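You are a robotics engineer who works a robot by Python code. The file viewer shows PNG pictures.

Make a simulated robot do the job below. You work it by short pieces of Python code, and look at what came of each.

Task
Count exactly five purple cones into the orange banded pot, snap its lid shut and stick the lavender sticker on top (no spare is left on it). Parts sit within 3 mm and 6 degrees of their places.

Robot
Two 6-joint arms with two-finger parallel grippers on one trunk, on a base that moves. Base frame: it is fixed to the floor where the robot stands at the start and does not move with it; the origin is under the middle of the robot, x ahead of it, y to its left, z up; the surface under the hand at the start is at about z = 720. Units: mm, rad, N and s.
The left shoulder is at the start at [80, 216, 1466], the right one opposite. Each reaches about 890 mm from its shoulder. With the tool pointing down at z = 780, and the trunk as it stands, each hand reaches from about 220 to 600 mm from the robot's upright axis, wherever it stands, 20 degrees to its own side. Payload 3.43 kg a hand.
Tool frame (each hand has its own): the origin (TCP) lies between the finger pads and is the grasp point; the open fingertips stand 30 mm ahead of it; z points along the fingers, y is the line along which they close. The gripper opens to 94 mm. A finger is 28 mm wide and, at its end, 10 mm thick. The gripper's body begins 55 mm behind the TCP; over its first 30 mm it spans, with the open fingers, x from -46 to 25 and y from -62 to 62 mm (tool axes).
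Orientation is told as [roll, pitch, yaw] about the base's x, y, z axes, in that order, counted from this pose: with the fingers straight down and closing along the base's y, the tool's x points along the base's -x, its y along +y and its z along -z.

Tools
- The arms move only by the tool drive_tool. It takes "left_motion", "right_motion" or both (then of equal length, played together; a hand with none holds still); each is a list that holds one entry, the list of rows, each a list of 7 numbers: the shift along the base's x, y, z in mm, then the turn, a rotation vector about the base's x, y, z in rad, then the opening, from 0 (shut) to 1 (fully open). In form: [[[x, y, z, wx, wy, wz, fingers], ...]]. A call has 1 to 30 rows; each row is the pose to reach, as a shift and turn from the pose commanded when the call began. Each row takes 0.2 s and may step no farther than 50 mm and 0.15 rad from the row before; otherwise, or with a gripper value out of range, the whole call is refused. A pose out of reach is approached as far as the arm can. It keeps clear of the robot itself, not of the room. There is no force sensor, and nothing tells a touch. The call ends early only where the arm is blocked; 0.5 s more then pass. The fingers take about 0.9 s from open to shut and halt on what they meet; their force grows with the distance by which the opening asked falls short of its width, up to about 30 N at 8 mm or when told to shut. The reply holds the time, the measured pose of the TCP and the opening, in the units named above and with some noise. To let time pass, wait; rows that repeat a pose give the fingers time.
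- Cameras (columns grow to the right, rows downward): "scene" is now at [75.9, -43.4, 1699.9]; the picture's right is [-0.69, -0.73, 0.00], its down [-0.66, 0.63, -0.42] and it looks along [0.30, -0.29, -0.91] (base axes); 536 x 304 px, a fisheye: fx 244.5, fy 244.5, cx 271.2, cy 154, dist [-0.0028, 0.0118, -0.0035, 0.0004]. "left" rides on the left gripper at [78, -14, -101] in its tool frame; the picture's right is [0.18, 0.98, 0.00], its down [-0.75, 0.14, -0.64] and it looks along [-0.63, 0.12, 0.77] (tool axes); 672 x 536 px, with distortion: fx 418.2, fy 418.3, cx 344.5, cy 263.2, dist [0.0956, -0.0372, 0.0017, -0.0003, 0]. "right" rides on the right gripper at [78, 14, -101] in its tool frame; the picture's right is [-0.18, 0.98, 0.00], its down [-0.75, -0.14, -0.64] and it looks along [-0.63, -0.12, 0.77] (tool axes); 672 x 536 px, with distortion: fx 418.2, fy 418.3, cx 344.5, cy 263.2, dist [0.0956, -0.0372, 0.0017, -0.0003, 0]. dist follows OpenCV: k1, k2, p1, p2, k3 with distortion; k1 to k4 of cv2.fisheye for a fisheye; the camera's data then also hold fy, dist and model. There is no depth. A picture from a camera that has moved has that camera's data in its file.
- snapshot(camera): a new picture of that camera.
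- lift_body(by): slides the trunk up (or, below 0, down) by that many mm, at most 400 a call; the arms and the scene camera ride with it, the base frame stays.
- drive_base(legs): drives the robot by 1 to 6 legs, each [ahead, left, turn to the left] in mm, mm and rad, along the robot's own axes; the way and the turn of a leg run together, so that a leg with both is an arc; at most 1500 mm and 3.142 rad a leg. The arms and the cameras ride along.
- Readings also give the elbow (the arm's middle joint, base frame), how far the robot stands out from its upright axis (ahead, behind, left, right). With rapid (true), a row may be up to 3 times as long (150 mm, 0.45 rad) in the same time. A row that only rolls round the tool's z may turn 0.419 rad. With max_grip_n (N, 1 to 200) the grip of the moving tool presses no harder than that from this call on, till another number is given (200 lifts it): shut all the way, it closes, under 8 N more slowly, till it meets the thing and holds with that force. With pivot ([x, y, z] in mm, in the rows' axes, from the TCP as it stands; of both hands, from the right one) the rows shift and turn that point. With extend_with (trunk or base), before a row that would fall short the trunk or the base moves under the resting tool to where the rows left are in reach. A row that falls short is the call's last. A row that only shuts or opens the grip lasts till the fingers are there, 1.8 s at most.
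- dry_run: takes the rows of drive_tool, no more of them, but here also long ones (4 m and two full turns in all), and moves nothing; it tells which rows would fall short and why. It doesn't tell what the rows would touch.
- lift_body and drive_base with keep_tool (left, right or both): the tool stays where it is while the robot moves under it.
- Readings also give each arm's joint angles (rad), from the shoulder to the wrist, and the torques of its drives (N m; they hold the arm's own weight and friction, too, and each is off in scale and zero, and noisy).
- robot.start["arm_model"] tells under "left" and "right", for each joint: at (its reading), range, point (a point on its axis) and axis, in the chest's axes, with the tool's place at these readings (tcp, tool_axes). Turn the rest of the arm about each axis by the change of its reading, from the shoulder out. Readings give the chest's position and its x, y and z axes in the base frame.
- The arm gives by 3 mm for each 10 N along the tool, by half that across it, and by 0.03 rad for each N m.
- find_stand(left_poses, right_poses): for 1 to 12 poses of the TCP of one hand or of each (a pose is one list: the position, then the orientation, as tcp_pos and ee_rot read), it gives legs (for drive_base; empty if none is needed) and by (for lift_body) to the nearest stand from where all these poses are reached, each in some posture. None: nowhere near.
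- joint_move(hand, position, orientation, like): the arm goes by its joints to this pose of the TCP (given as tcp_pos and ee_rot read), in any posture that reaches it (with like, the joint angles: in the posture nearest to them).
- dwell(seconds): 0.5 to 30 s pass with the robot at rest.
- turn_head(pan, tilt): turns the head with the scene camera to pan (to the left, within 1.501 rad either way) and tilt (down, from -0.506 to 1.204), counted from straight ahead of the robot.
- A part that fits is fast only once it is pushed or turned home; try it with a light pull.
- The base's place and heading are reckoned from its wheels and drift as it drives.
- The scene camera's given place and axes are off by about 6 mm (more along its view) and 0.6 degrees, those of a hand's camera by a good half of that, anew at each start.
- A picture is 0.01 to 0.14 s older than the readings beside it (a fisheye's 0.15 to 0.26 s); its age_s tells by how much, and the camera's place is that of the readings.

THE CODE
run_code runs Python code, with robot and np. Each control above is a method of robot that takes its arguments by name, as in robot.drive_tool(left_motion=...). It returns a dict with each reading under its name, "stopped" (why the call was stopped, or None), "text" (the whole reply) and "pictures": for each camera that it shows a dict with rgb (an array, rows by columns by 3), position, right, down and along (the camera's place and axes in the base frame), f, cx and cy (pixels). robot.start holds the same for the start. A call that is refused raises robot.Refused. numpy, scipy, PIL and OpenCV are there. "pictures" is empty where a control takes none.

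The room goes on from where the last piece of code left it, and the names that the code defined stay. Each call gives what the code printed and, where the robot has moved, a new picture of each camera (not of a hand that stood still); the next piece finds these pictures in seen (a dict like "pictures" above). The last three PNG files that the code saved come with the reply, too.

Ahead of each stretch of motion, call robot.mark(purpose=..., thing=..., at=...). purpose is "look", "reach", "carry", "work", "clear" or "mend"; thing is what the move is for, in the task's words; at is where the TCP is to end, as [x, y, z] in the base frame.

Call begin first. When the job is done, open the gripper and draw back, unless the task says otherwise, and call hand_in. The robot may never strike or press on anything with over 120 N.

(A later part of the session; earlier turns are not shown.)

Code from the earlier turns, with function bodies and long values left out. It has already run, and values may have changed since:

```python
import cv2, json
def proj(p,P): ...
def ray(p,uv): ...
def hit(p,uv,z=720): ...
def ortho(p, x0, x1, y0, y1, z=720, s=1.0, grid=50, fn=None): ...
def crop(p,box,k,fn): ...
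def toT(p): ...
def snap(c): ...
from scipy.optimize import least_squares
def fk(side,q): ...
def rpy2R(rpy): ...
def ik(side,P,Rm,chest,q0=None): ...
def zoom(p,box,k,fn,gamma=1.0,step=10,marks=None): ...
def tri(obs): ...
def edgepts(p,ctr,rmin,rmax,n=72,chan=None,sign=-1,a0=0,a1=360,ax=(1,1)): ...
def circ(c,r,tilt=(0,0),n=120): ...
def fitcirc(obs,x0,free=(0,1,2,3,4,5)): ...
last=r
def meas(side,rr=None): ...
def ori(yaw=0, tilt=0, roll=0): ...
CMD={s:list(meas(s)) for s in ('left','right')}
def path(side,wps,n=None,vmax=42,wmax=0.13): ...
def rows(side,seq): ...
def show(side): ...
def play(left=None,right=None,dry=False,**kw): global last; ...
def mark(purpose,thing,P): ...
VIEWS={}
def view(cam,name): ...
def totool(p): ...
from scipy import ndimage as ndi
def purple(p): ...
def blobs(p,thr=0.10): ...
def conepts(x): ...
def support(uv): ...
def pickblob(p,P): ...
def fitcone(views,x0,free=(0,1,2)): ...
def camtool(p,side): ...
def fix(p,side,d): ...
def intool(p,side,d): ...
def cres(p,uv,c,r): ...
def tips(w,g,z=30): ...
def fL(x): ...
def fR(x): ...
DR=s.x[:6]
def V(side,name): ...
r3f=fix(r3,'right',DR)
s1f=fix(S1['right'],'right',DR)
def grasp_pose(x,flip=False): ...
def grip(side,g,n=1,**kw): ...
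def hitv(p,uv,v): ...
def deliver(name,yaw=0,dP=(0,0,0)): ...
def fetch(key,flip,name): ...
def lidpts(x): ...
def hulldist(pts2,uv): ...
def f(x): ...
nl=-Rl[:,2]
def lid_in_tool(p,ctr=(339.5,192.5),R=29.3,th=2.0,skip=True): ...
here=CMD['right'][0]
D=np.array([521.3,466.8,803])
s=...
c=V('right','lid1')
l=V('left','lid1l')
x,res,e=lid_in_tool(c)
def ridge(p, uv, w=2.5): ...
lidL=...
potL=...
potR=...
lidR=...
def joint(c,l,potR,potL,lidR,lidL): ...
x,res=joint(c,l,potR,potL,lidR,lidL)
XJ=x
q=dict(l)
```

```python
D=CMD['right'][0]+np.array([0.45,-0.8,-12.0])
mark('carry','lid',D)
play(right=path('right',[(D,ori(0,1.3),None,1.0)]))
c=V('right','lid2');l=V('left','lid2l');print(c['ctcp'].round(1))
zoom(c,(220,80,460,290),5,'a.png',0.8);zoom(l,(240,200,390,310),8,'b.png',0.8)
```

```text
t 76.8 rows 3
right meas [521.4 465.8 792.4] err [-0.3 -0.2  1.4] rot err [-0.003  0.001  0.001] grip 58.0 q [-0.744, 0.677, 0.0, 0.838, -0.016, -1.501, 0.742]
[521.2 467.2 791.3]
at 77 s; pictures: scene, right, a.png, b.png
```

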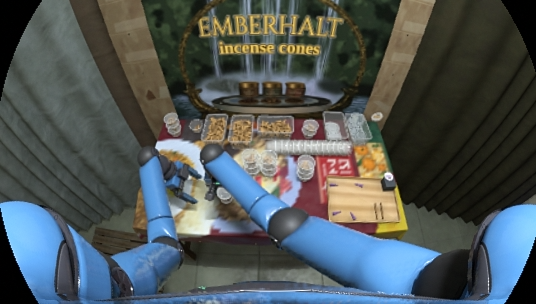

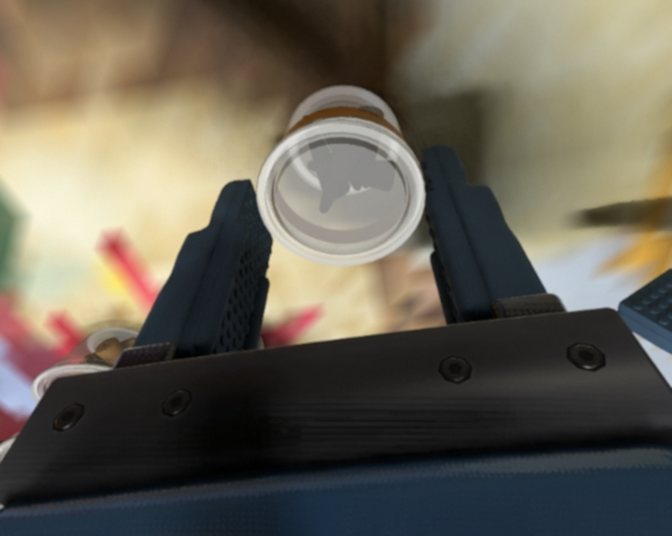

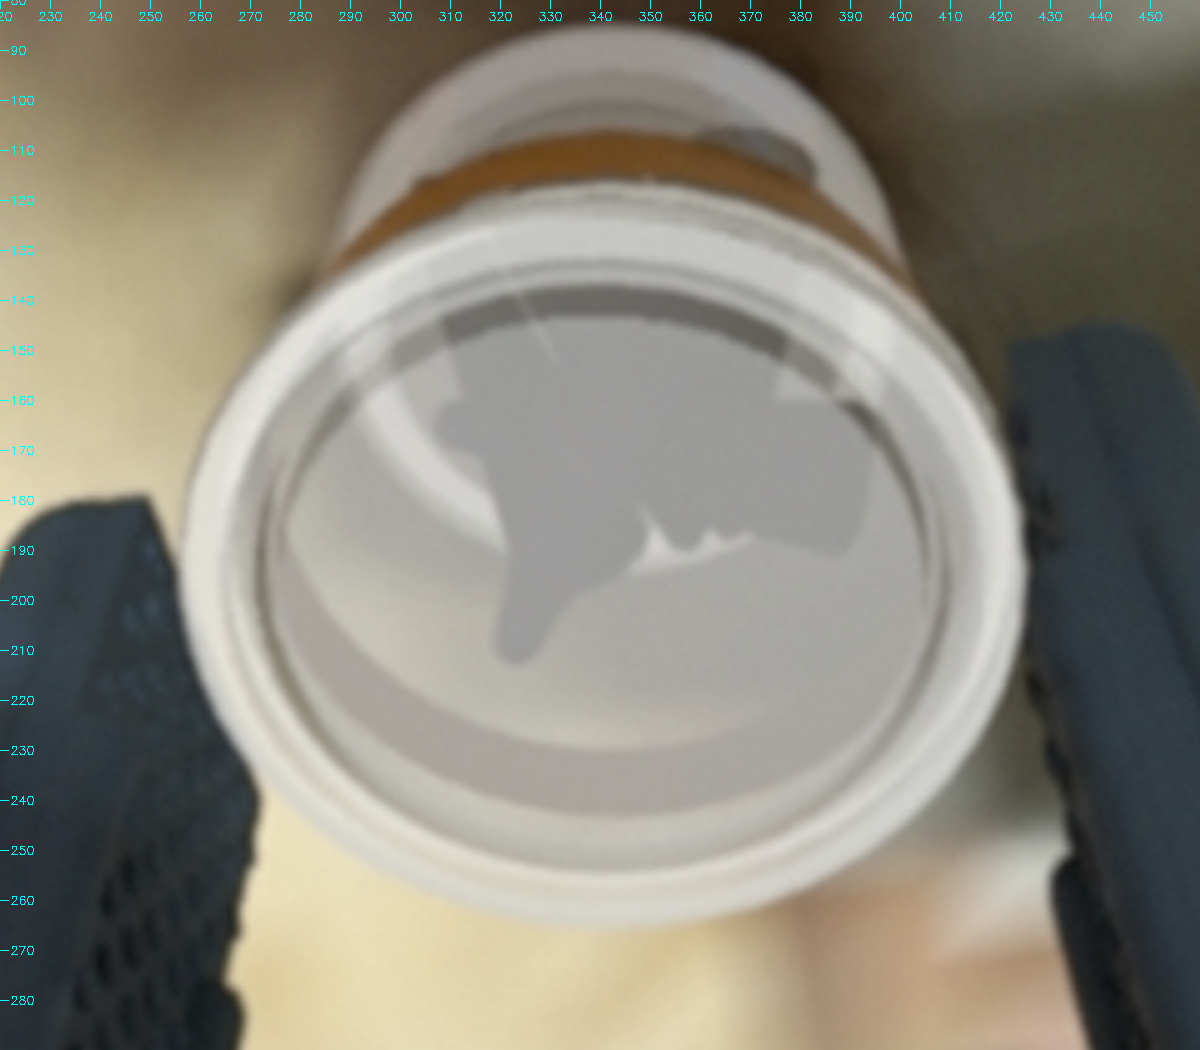

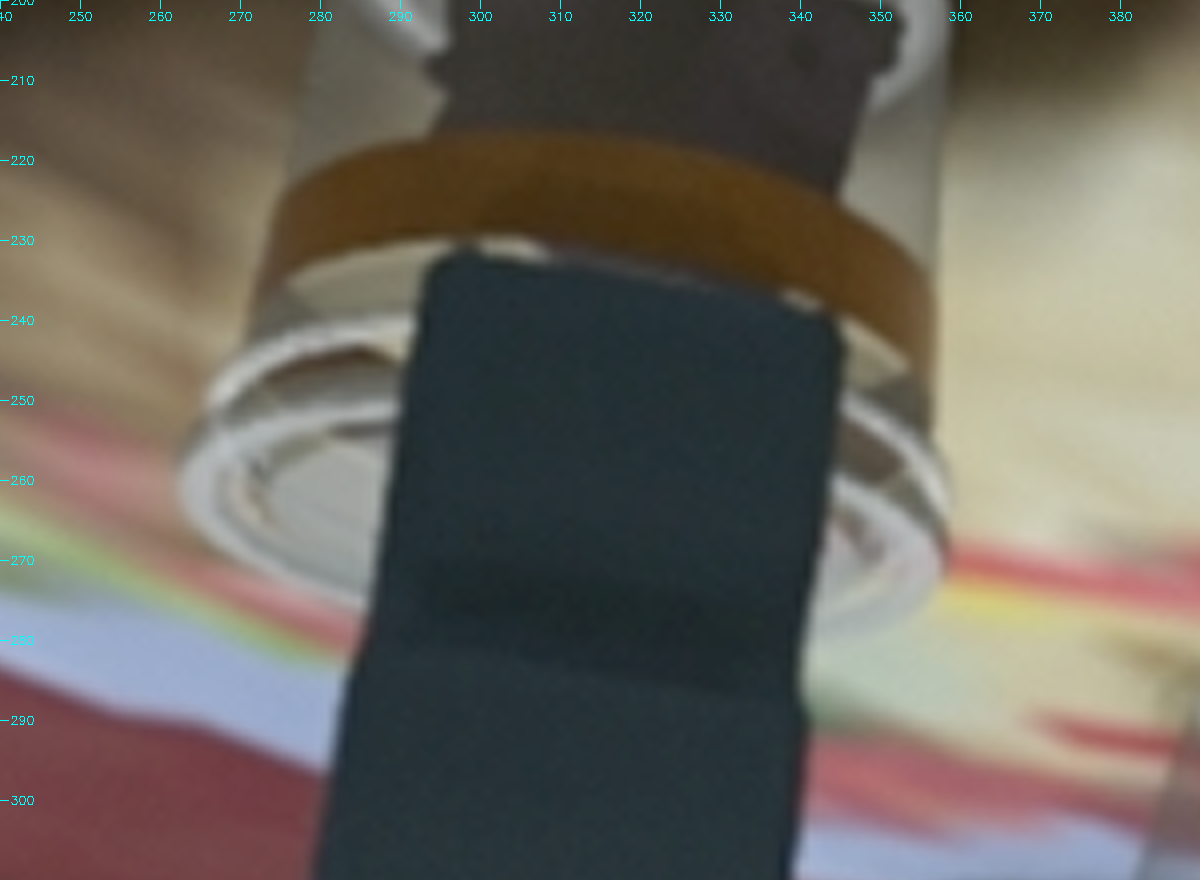

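```python
def footpts(p,ctr):
    return edgepts(p,ctr,48,62,n=24,a0=205,a1=335,ax=(1,1))
c1=VIEWS['lid1']
for nm,p in (('lid1',c1),('lid2',c)):
    uv=proj(p,circ([521.8,467,719],23.9,n=200));ctr=(uv.min(0)+uv.max(0))/2;rad=(uv.max(0)-uv.min(0))/2
    e=edgepts(p,ctr,rad[0]-5,rad[0]+5,n=24,a0=215,a1=325,ax=(1,rad[1]/rad[0]))
    x,res=fitcirc([(p,e)],[521,467,719,23.9,0,0],free=(0,1))
    Lt=c1['cR'].T@(XJ[4:7]-c1['ctcp']);Lw=p['ctcp']+p['cR']@Lt
    print(nm,'foot',x[:2].round(2),res.round(2),'lid',Lw.round(2),'diff',(Lw[:2]-x[:2]).round(2))
q=dict(l);q['position']=l['position']+XJ[11:14]
lidL2=np.array([(262.2,260),(264,266),(270,271),(283,276.5),(343,279.5),(352,277),(357,273),(358.6,268)])
def f(x): return hulldist(proj(q,lidpts(np.r_[x[0],467,x[1],29.25,0,x[2],1.35])),lidL2)
s=least_squares(f,[521.8,765,0.001]);print(s.x.round(3),s.fun.round(1),'pot',XJ[:3].round(2))
print(fitcirc([(q,np.array([(267,251),(270,246.3),(280,241.6),(290,240),(350,253.3),(355,257.8),(357.3,263)]))],XJ[:4].tolist()+[0,0],free=(0,2)))
```

```text
lid1 foot [521.45 466.73] 0.06 lid [520.81 467.81 777.23] diff [-0.64  1.07]
lid2 foot [520.8  468.05] 0.09 lid [520.72 467.19 764.76] diff [-0.08 -0.85]
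[521.445 765.415   0.039] [-0.2 -0.1  0.1  0.1 -0.2  0.3 -0.1 -0.3] pot [521.8  467.   760.71]
(array([521.55402178, 467.00104668, 760.71169153,  27.40467278,   0.        ,   0.        ]), np.float64(0.11585966656650726))
at 77 s; pictures: none, as the robot has not moved
```

```python
def tq(): print('torques',last['right_joint torques'])
tq()
D0=CMD['right'][0]+np.array([0.1,0.7,0])
mark('work','lid',D0+[0,0,-9])
play(right=[(D0+[0,0,-dz],CMD['right'][1],0) for dz in (1.5,3.5,5.5,7.5,9)],max_grip_n=20);tq()
c=V('right','lid3');l=V('left','lid3l');print(c['ctcp'].round(1))
zoom(c,(220,80,460,290),5,'a.png',0.8);zoom(l,(240,200,390,310),8,'b.png',0.8)
```

```text
torques [0.9, 18.2, 0.91, 8.22, -0.14, 0.11, -0.01]
t 78.0 rows 5
right meas [522.4 467.9 789. ] err [0.5 1.2 7. ] rot err [-0.004 -0.     0.001] grip 57.9 q [-0.745, 0.689, 0.0, 0.801, -0.019, -1.477, 0.745]
torques [1.14, 12.62, 1.23, 5.14, 0.11, 0.33, -0.07]
[522.4 468.  787.3]
at 78 s; pictures: scene, right, a.png, b.png
```

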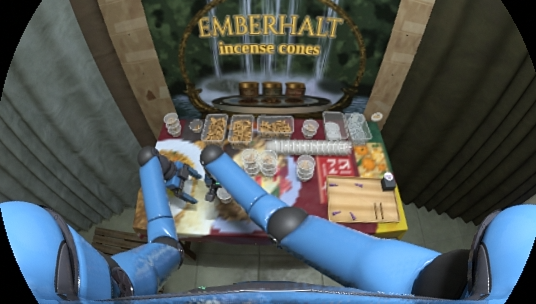

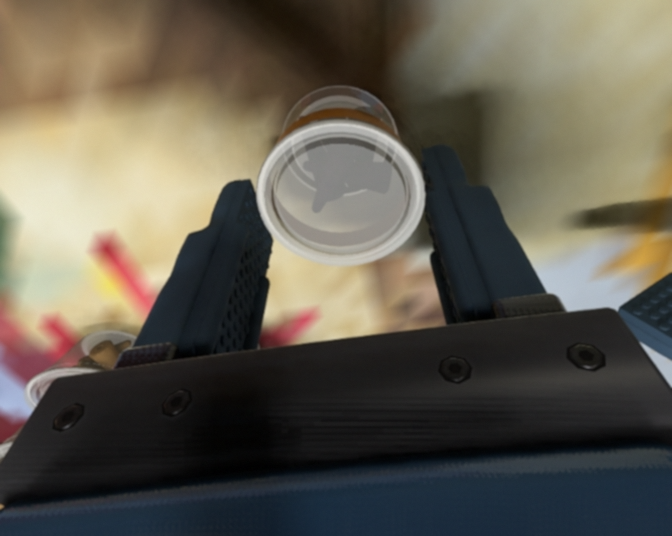

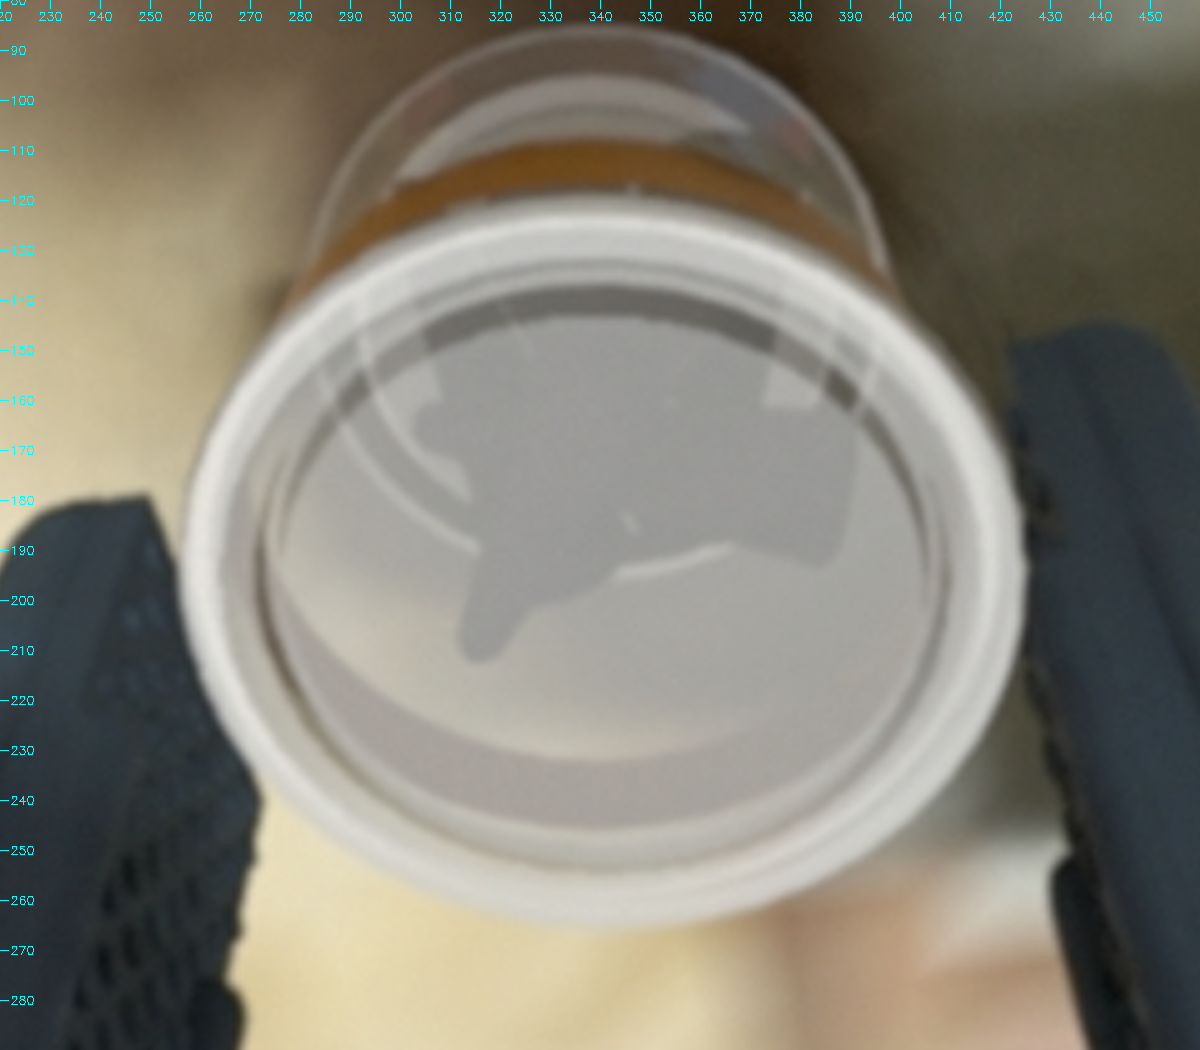

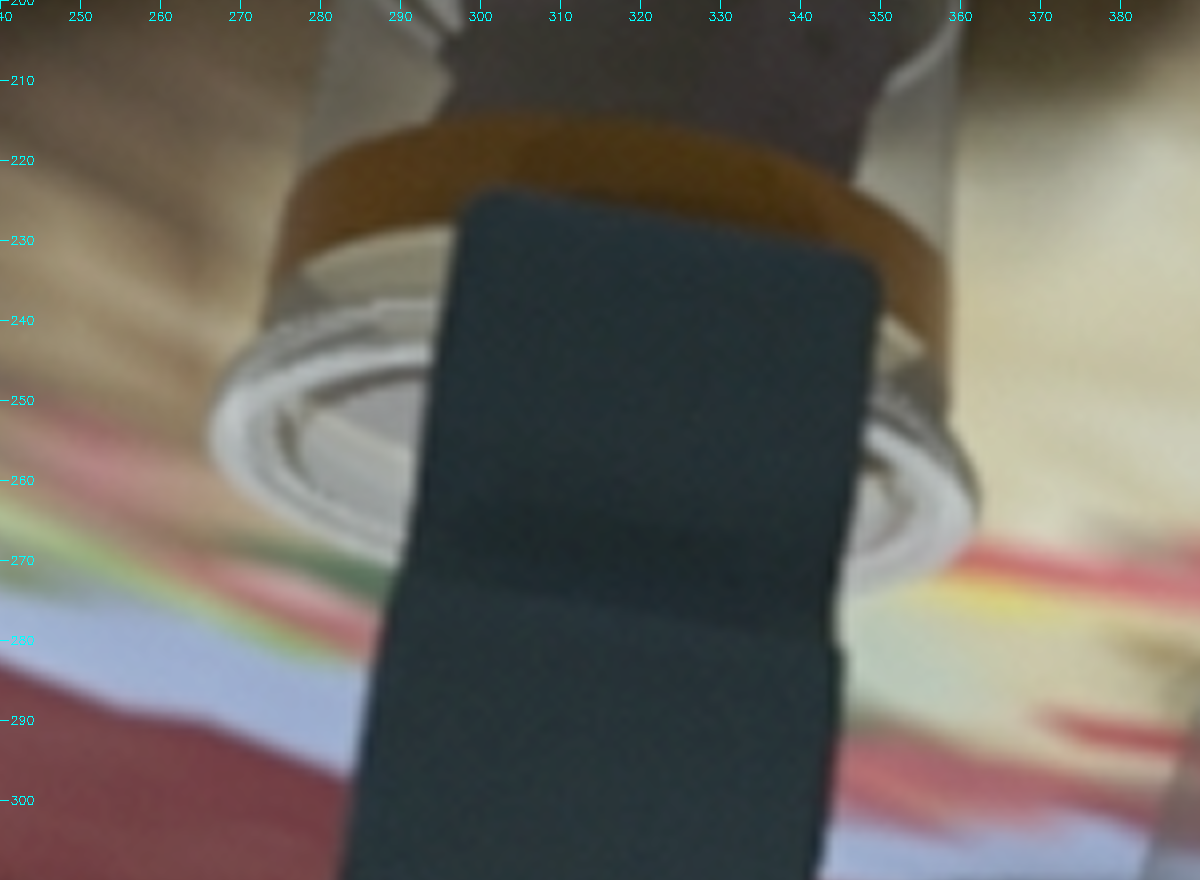

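```python
mark('work','lid',D0+[0,0,-14])
play(right=[(D0+[0,0,-dz],CMD['right'][1],0) for dz in (10.5,12.5,14)],max_grip_n=28);tq()
c=V('right','lid4');l=V('left','lid4l');print(c['ctcp'].round(1))
zoom(c,(220,80,460,290),5,'a.png',0.8);zoom(l,(240,200,390,310),8,'b.png',0.8)
zoom(VIEWS['pot0'],(340,250,480,380),8,'c.png',0.8)
```

```text
t 78.8 rows 3
right meas [523.7 467.7 788.3] err [ 1.8  1.  11.3] rot err [-0.005 -0.006  0.001] grip 57.6 q [-0.745, 0.698, 0.0, 0.782, -0.024, -1.464, 0.747]
torques [0.77, 8.06, 1.03, 3.43, 0.27, 0.96, -0.15]
[522.1 467.7 786.6]
at 79 s; pictures: scene, a.png, b.png, c.png
```

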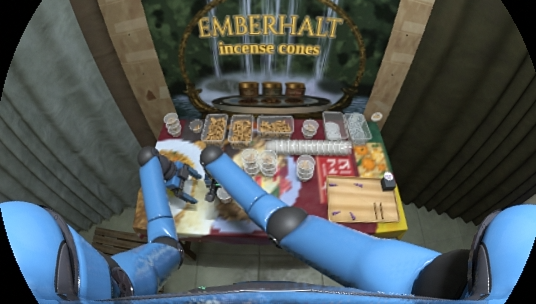

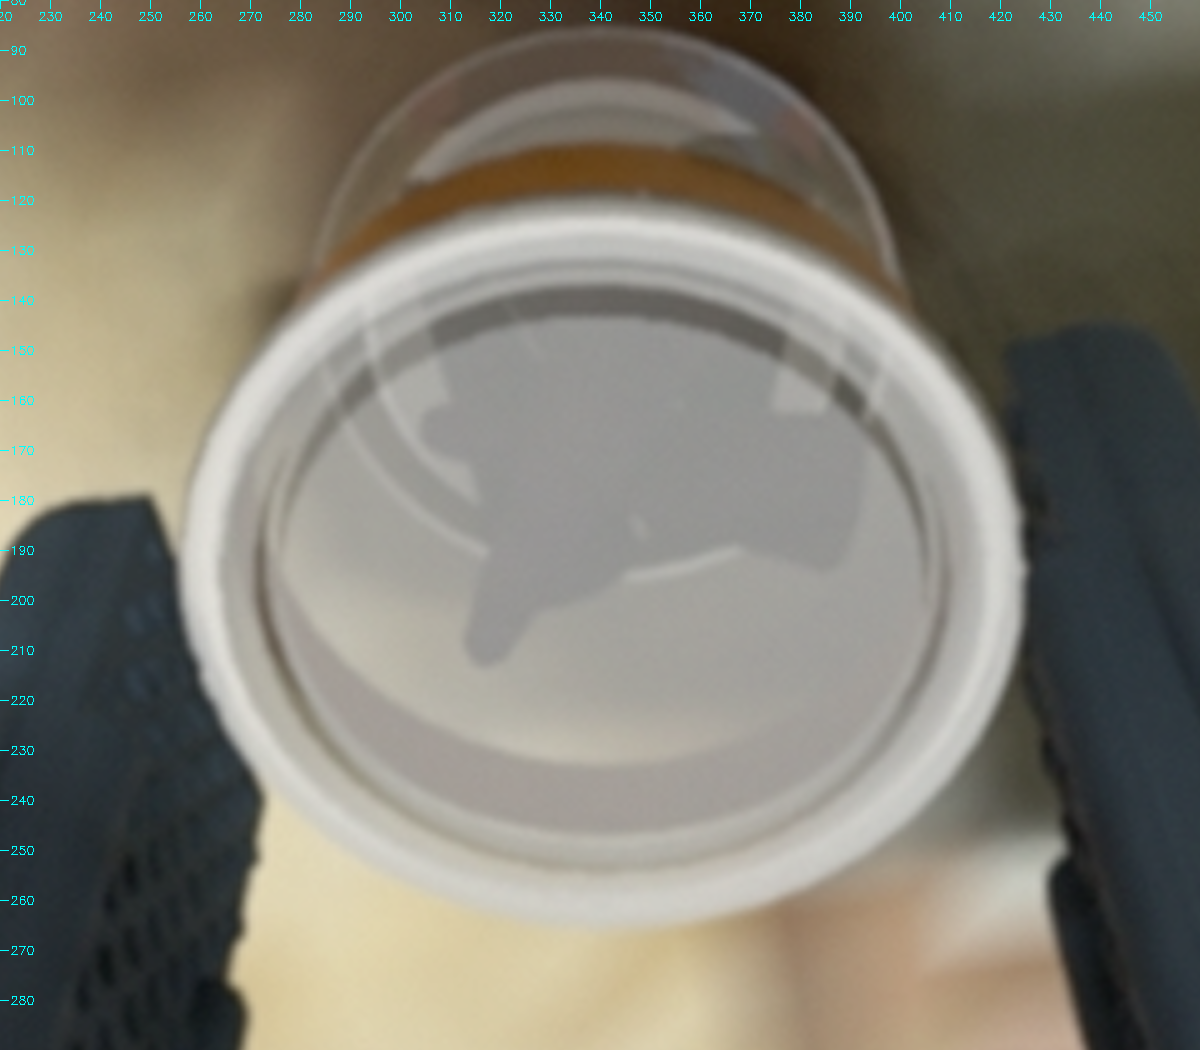

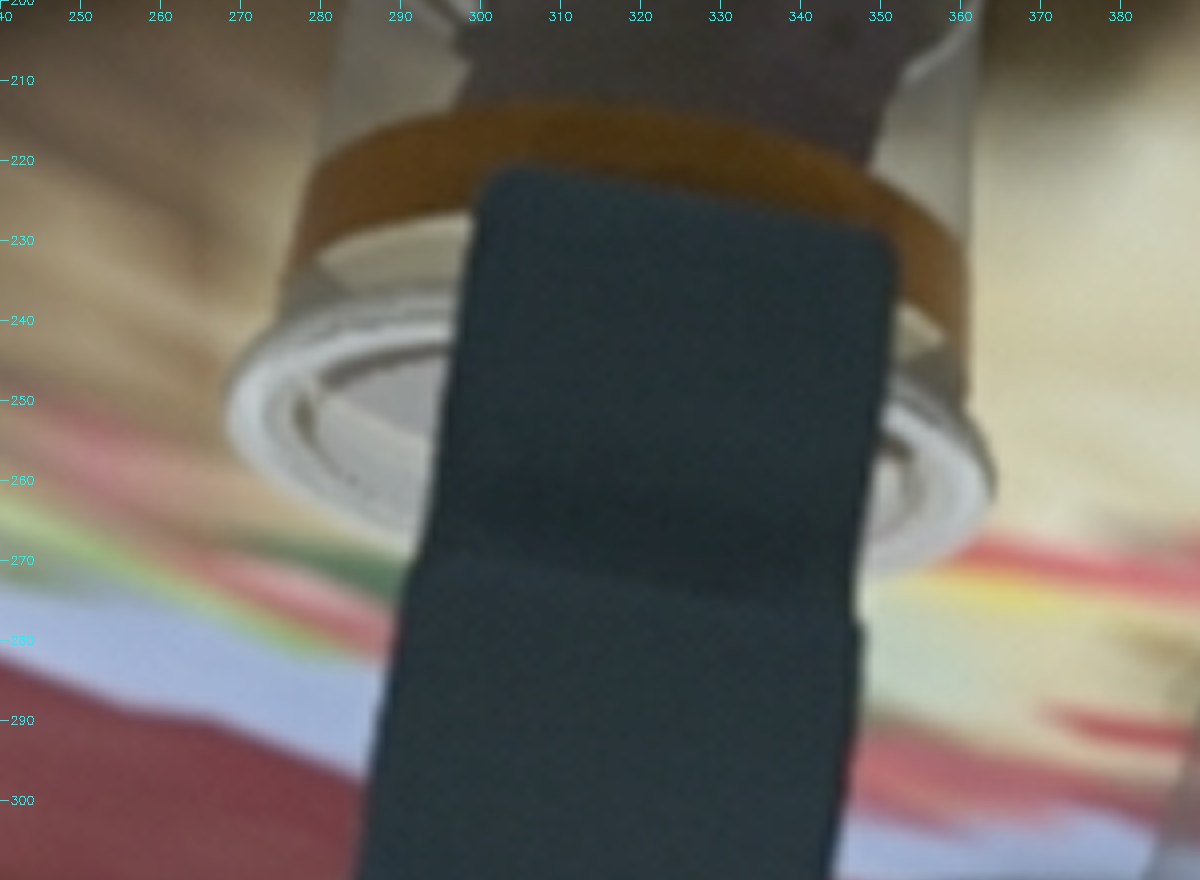

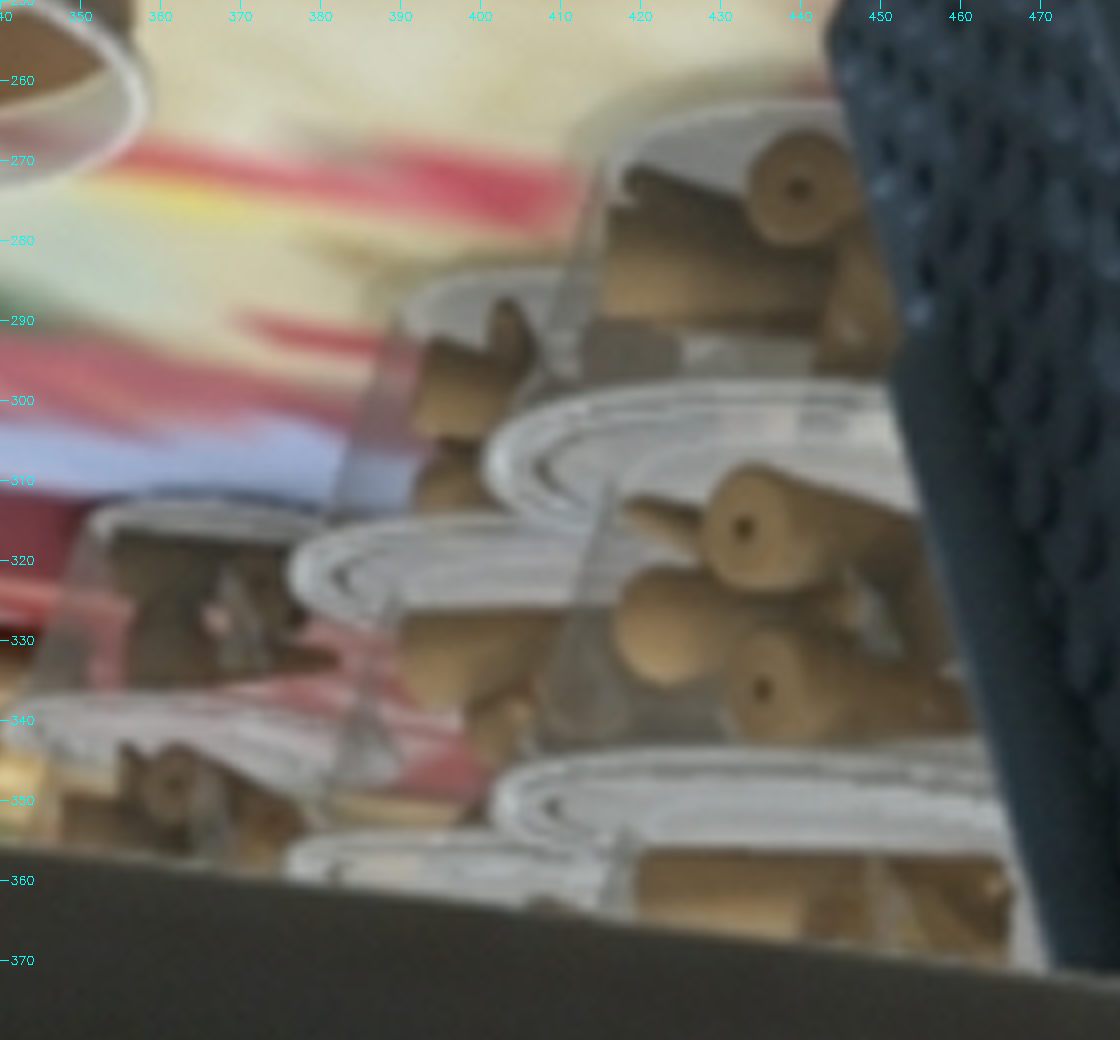

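```python
mark('work','lid',D0+[0,0,3])
play(right=[(D0+[0,0,dz],CMD['right'][1],0) for dz in (-10,-5,-1,2,3)]);tq()
c=V('right','lid5');l=V('left','lid5l');print(c['ctcp'].round(1))
zoom(c,(220,80,460,290),5,'a.png',0.8);zoom(l,(240,160,390,310),7,'b.png',0.8)
```

```text
t 80.1 rows 5
right meas [522.  466.9 794.7] err [0.1 0.2 0.7] rot err [ 0.    -0.002  0.002] grip 57.6 q [-0.745, 0.674, 0.0, 0.853, -0.017, -1.51, 0.744]
torques [0.77, 17.66, 1.14, 8.22, -0.01, 0.12, -0.11]
[520.5 467.4 793.6]
at 80 s; pictures: scene, right, a.png, b.png
```

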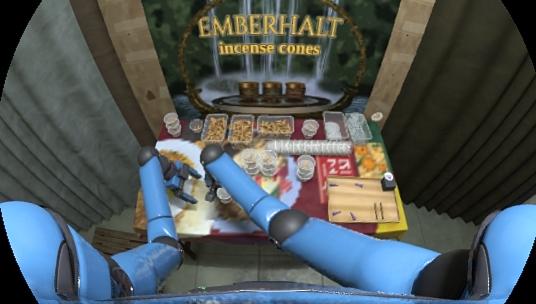

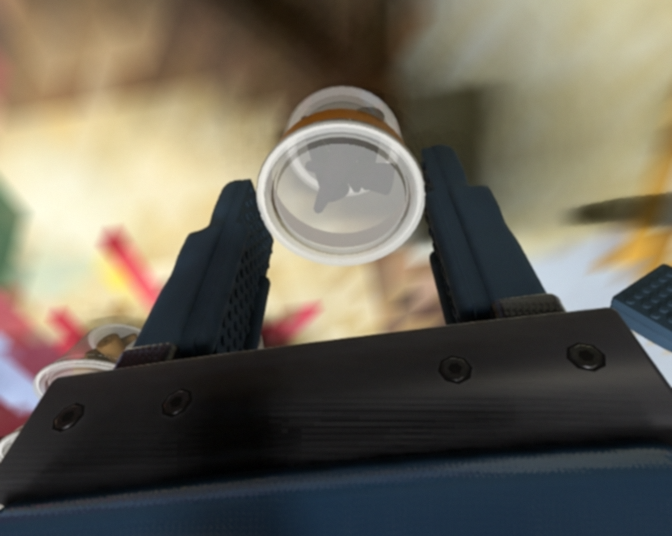

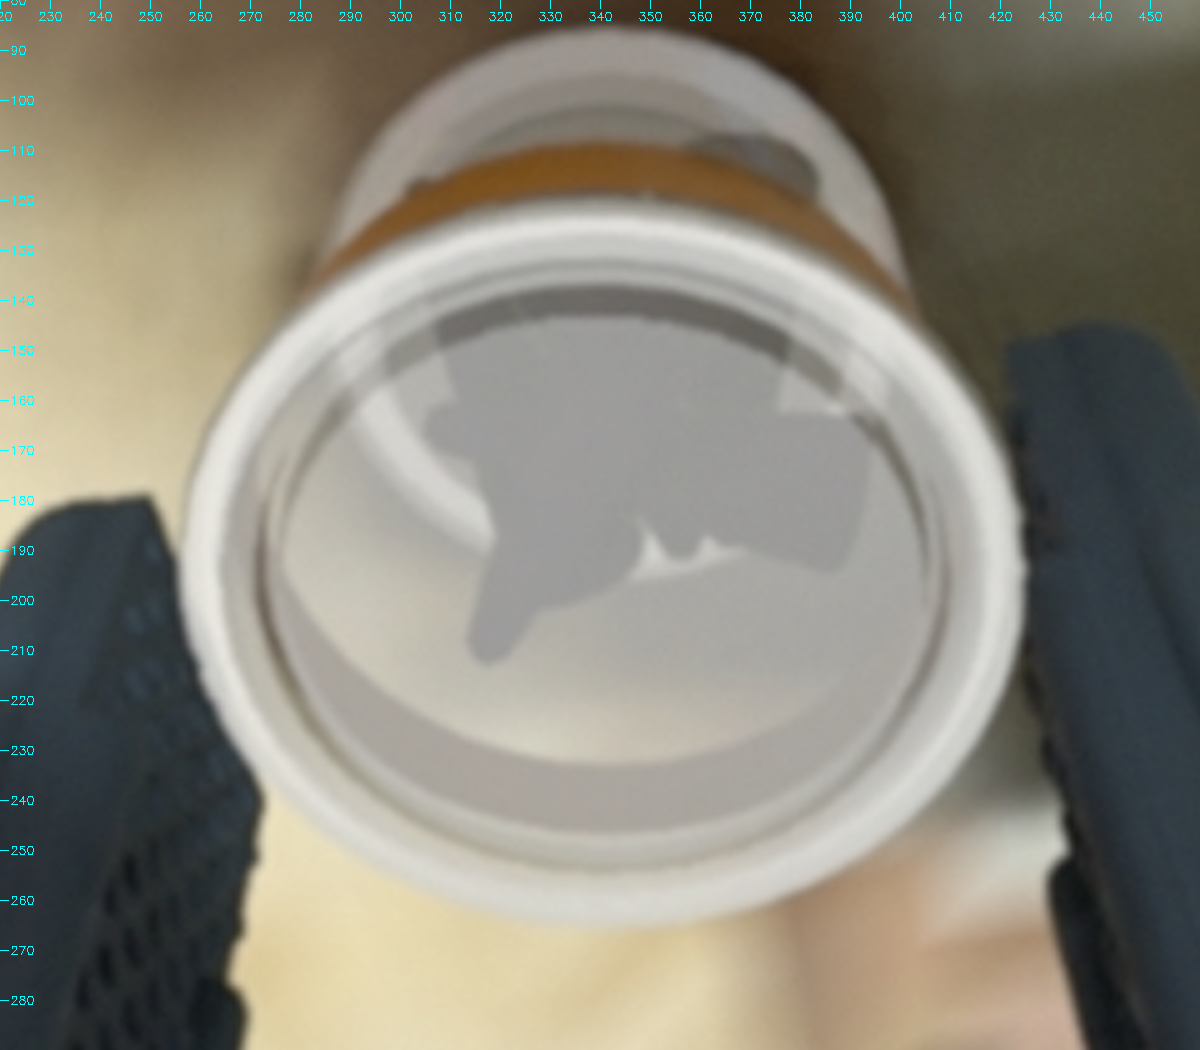

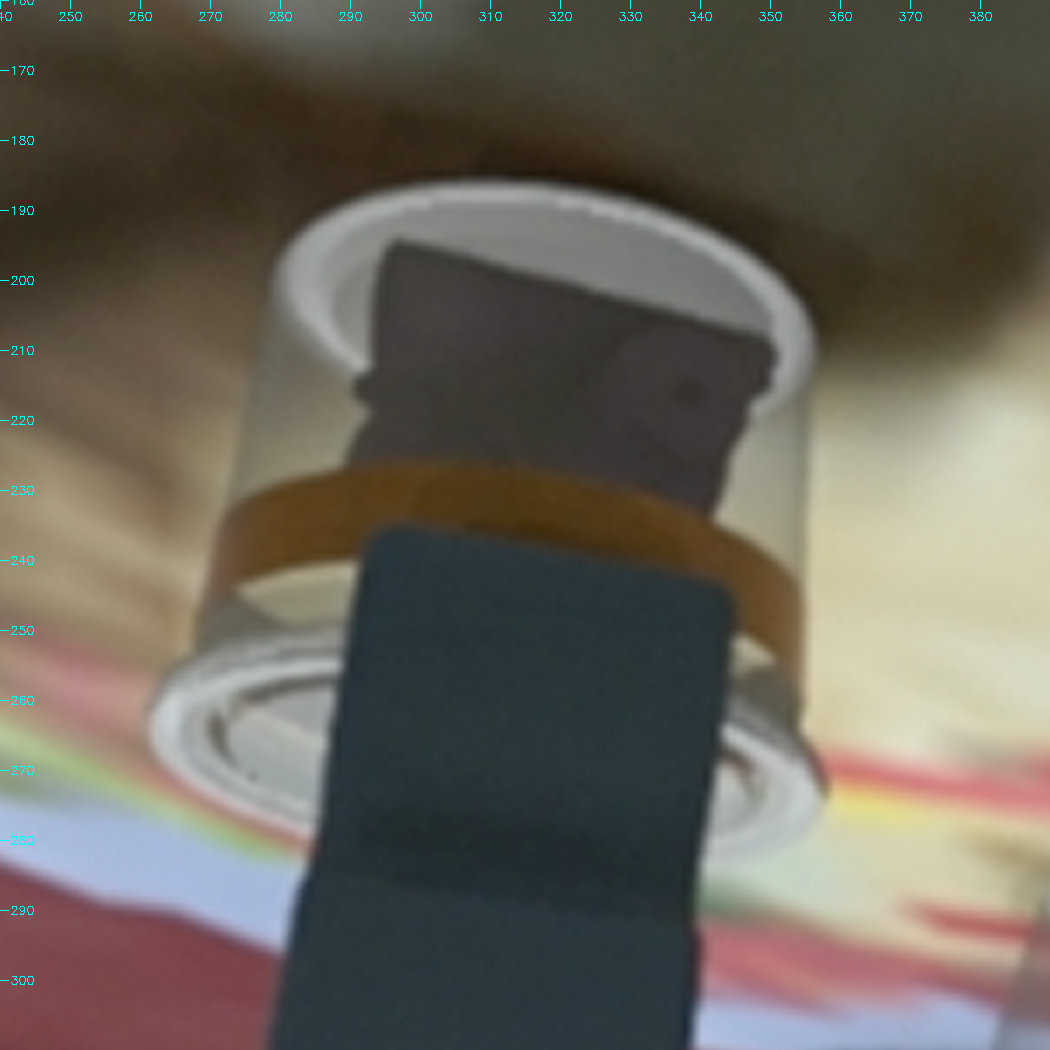

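```python
mark('carry','orange banded pot',D0+[0,0,-3.4])
play(right=[(D0+[0,0,dz],CMD['right'][1],0) for dz in (1,-2,-3.4)]);tq()
mark('clear','lid',D0+[0,0,-3.4])
grip('right',68)
c=V('right','lid6');l=V('left','lid6l');print(c['ctcp'].round(1))
zoom(c,(220,80,460,290),5,'c.png',0.8)
here=CMD['right'][0];SP=np.array([608,-193.5,812.])
s=path('right',[(here+[0,-1,20],None,None,1.2),((512,400,828),ori(0),None,1.6),((515,130,830),ori(0),None),((585,-120,830),ori(0),52),(SP,ori(0),50,2.2)])
mark('reach','lavender sticker',SP)
play(right=s)
c=V('right','st1');l=V('left','potlid');print(c['ctcp'].round(1))
zoom(c,(240,30,440,230),6,'a.png',0.8);zoom(l,(240,160,390,310),7,'b.png',0.8)
```

```text
t 81.6 rows 3
right meas [521.9 467.7 788.8] err [0.  1.  1.2] rot err [-0.002 -0.004  0.002] grip 57.6 q [-0.745, 0.675, 0.0, 0.827, -0.019, -1.485, 0.745]
torques [0.58, 15.51, 0.95, 7.19, -0.11, -0.23, -0.06]
t 83.1 rows 1
right meas [523.4 467.5 787.8] err [1.6 0.8 0.2] rot err [-0.003  0.005  0.002] grip 68.7 q [-0.742, 0.684, 0.0, 0.81, -0.014, -1.482, 0.742]
[522.6 468.4 787.9]
t 87.6 rows 20
right meas [ 607.3 -192.9  812.7] err [-0.7  0.6  0.7] rot err [ 0.001 -0.002  0.002] grip 50.7 q [0.494, 0.709, 0.0, 0.846, 0.0, -1.557, -0.496]
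[ 607.5 -195.3  812. ]
at 88 s; pictures: scene, right, c.png, a.png, b.png
```

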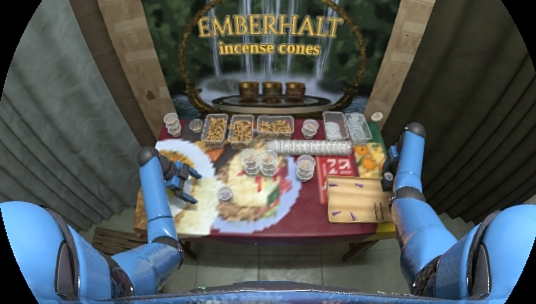

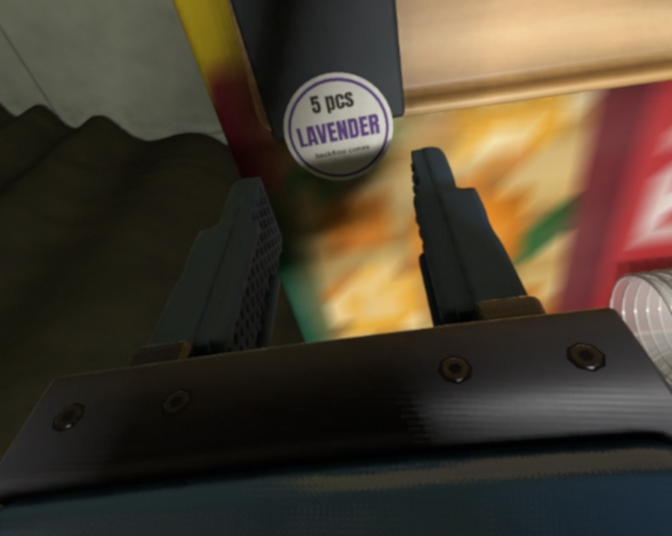

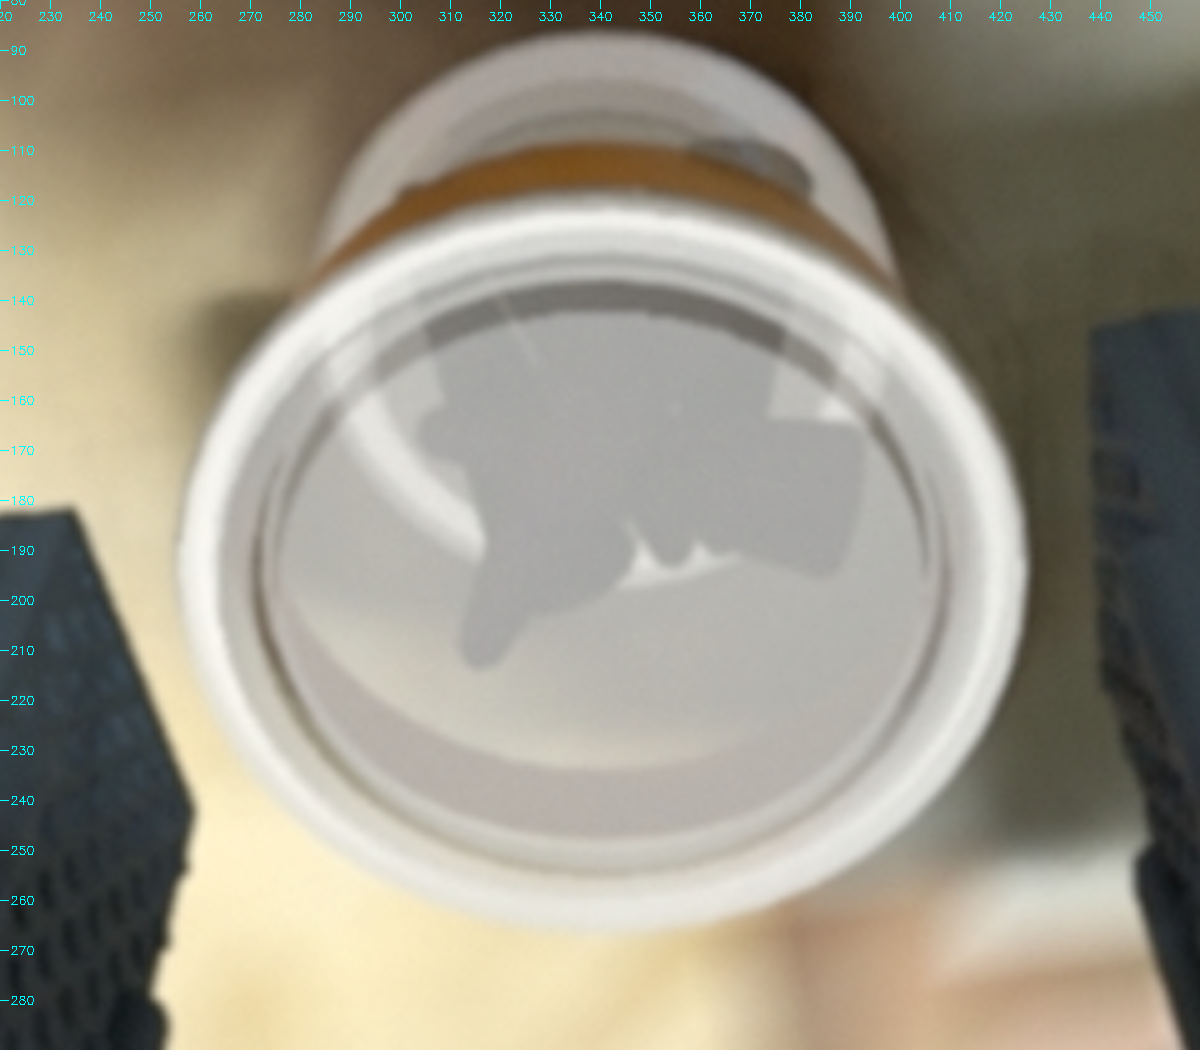

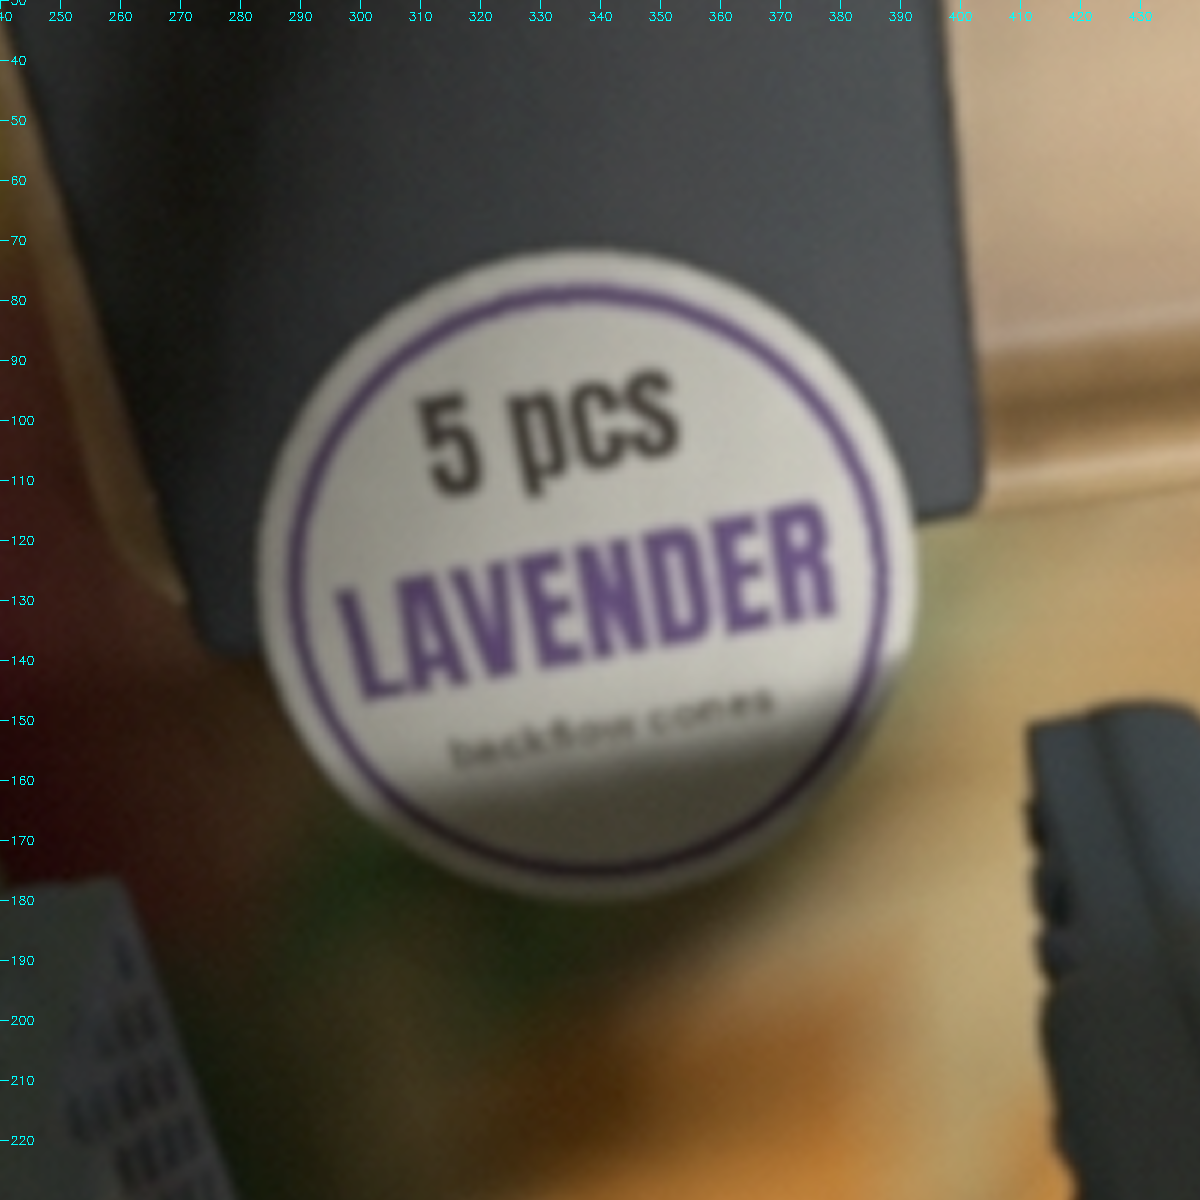

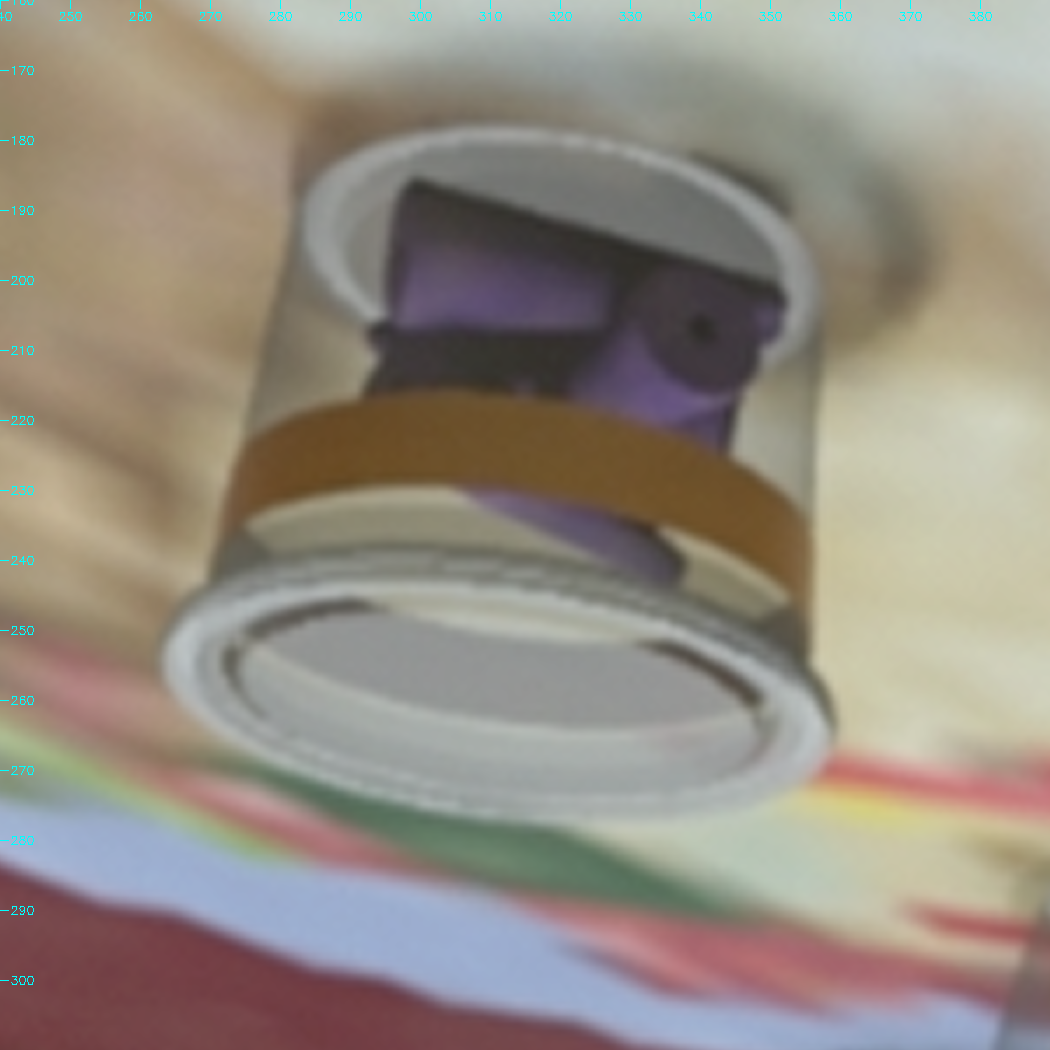

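```python
def ringpts(p,C,r,w=3.0,n=60,a0=0,a1=360):
    g=cv2.GaussianBlur(p['rgb'].astype(np.float32)[...,1],(0,0),0.6);out=[]
    for t in np.radians(np.linspace(a0,a1,n,endpoint=False)):
        rs=np.linspace(r-w/2,r+w/2,61);P=np.array(C)+np.c_[rs*np.cos(t),rs*np.sin(t),0*rs];uv=proj(p,P)
        v=ndi.map_coordinates(g,[uv[:,1],uv[:,0]],order=3,mode='nearest');i=np.argmin(v)
        if 2<i<58: out.append(uv[i])
    return np.array(out)
def fitring(p,guess_uv,z,r=18,**k):
    C=hit(p,[guess_uv],z)[0]
    for it in range(3):
        e=ringpts(p,C,r,**k);x,res=fitcirc([(p,e)],list(C)+[r,0,0],free=(0,1,3));C=x[:3];r=x[3]
    return x,res,e
st1=VIEWS['st1']
xa,ra,ea=fitring(st1,(338.5,128),759);print(xa.round(2),ra)
xb,rb,eb=fitring(s1f,(434.3,202.8),759);print(xb.round(2),rb)
xc,rc,ec=fitring(r3f,(313,337),759,a0=100,a1=260,n=30);print(xc.round(2),rc)
print('joint',fitcirc([(st1,ea),(s1f,eb),(r3f,ec)],xa,free=(0,1,2,3)))
print('tilt',fitcirc([(st1,ea)],xa,free=(0,1,3,4,5)))
eo=edgepts(st1,(338,126),50,60,chan=lambda g:g[...,1]);print('outer',fitcirc([(st1,eo)],list(xa[:3])+[20,0,0],free=(0,1,3)))
for z in (758,759):print('block edge',hit(st1,[(276,139.7),(282,138.8),(394,117.3),(401,116)],z).round(2))
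print('corners',tri([(s1f,(407,205.5)),(r3f,(275.5,340.3)),(st1,(274,140))]),tri([(s1f,(461.8,196.5)),(r3f,(351,330)),(st1,(404,115.5))]))
print(st1['ctcp'],CMD['right'][0])
ortho(st1,560,630,-230,-160,z=759,s=14,grid=10,fn='a.png');
```

```text
[ 592.18 -193.57  759.     18.17    0.      0.  ] 0.007573918287947734
[ 591.77 -192.37  759.     18.06    0.      0.  ] 0.068159844254291
[ 592.63 -192.24  759.     18.03    0.      0.  ] 0.05913086319707972
joint (array([ 591.78487469, -192.86127342,  759.65434287,   18.06568107,    0.        ,    0.        ]), np.float64(0.46858935321546014))
tilt (array([ 592.19267311, -193.56306597,  759.        ,   18.19525678,   -0.00427377,    0.00732714]), np.float64(0.024525438563623325))
outer (array([ 592.18830594, -193.56237935,  759.        ,   20.38716235,    0.        ,    0.        ]), np.float64(0.02995982442017997))
block edge [[ 591.76 -217.57  758.  ]
 [ 591.81 -215.23  758.  ]
 [ 591.32 -172.45  758.  ]
 [ 591.33 -169.88  758.  ]]
block edge [[ 591.36 -217.33  759.  ]
 [ 591.41 -215.    759.  ]
 [ 590.92 -172.5   759.  ]
 [ 590.93 -169.95  759.  ]]
corners (array([ 591.1, -217.2,  758.2]), [[-0.4, 0.8], [-1.0, -0.0], [2.4, -1.9]]) (array([ 591.4, -168.1,  757.1]), [[-0.4, 0.7], [-0.5, -0.4], [1.7, -1.2]])
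[ 607.51283685 -195.27614142  811.97618227] [ 608.  -193.5  812. ]
at 88 s; pictures: a.png
```

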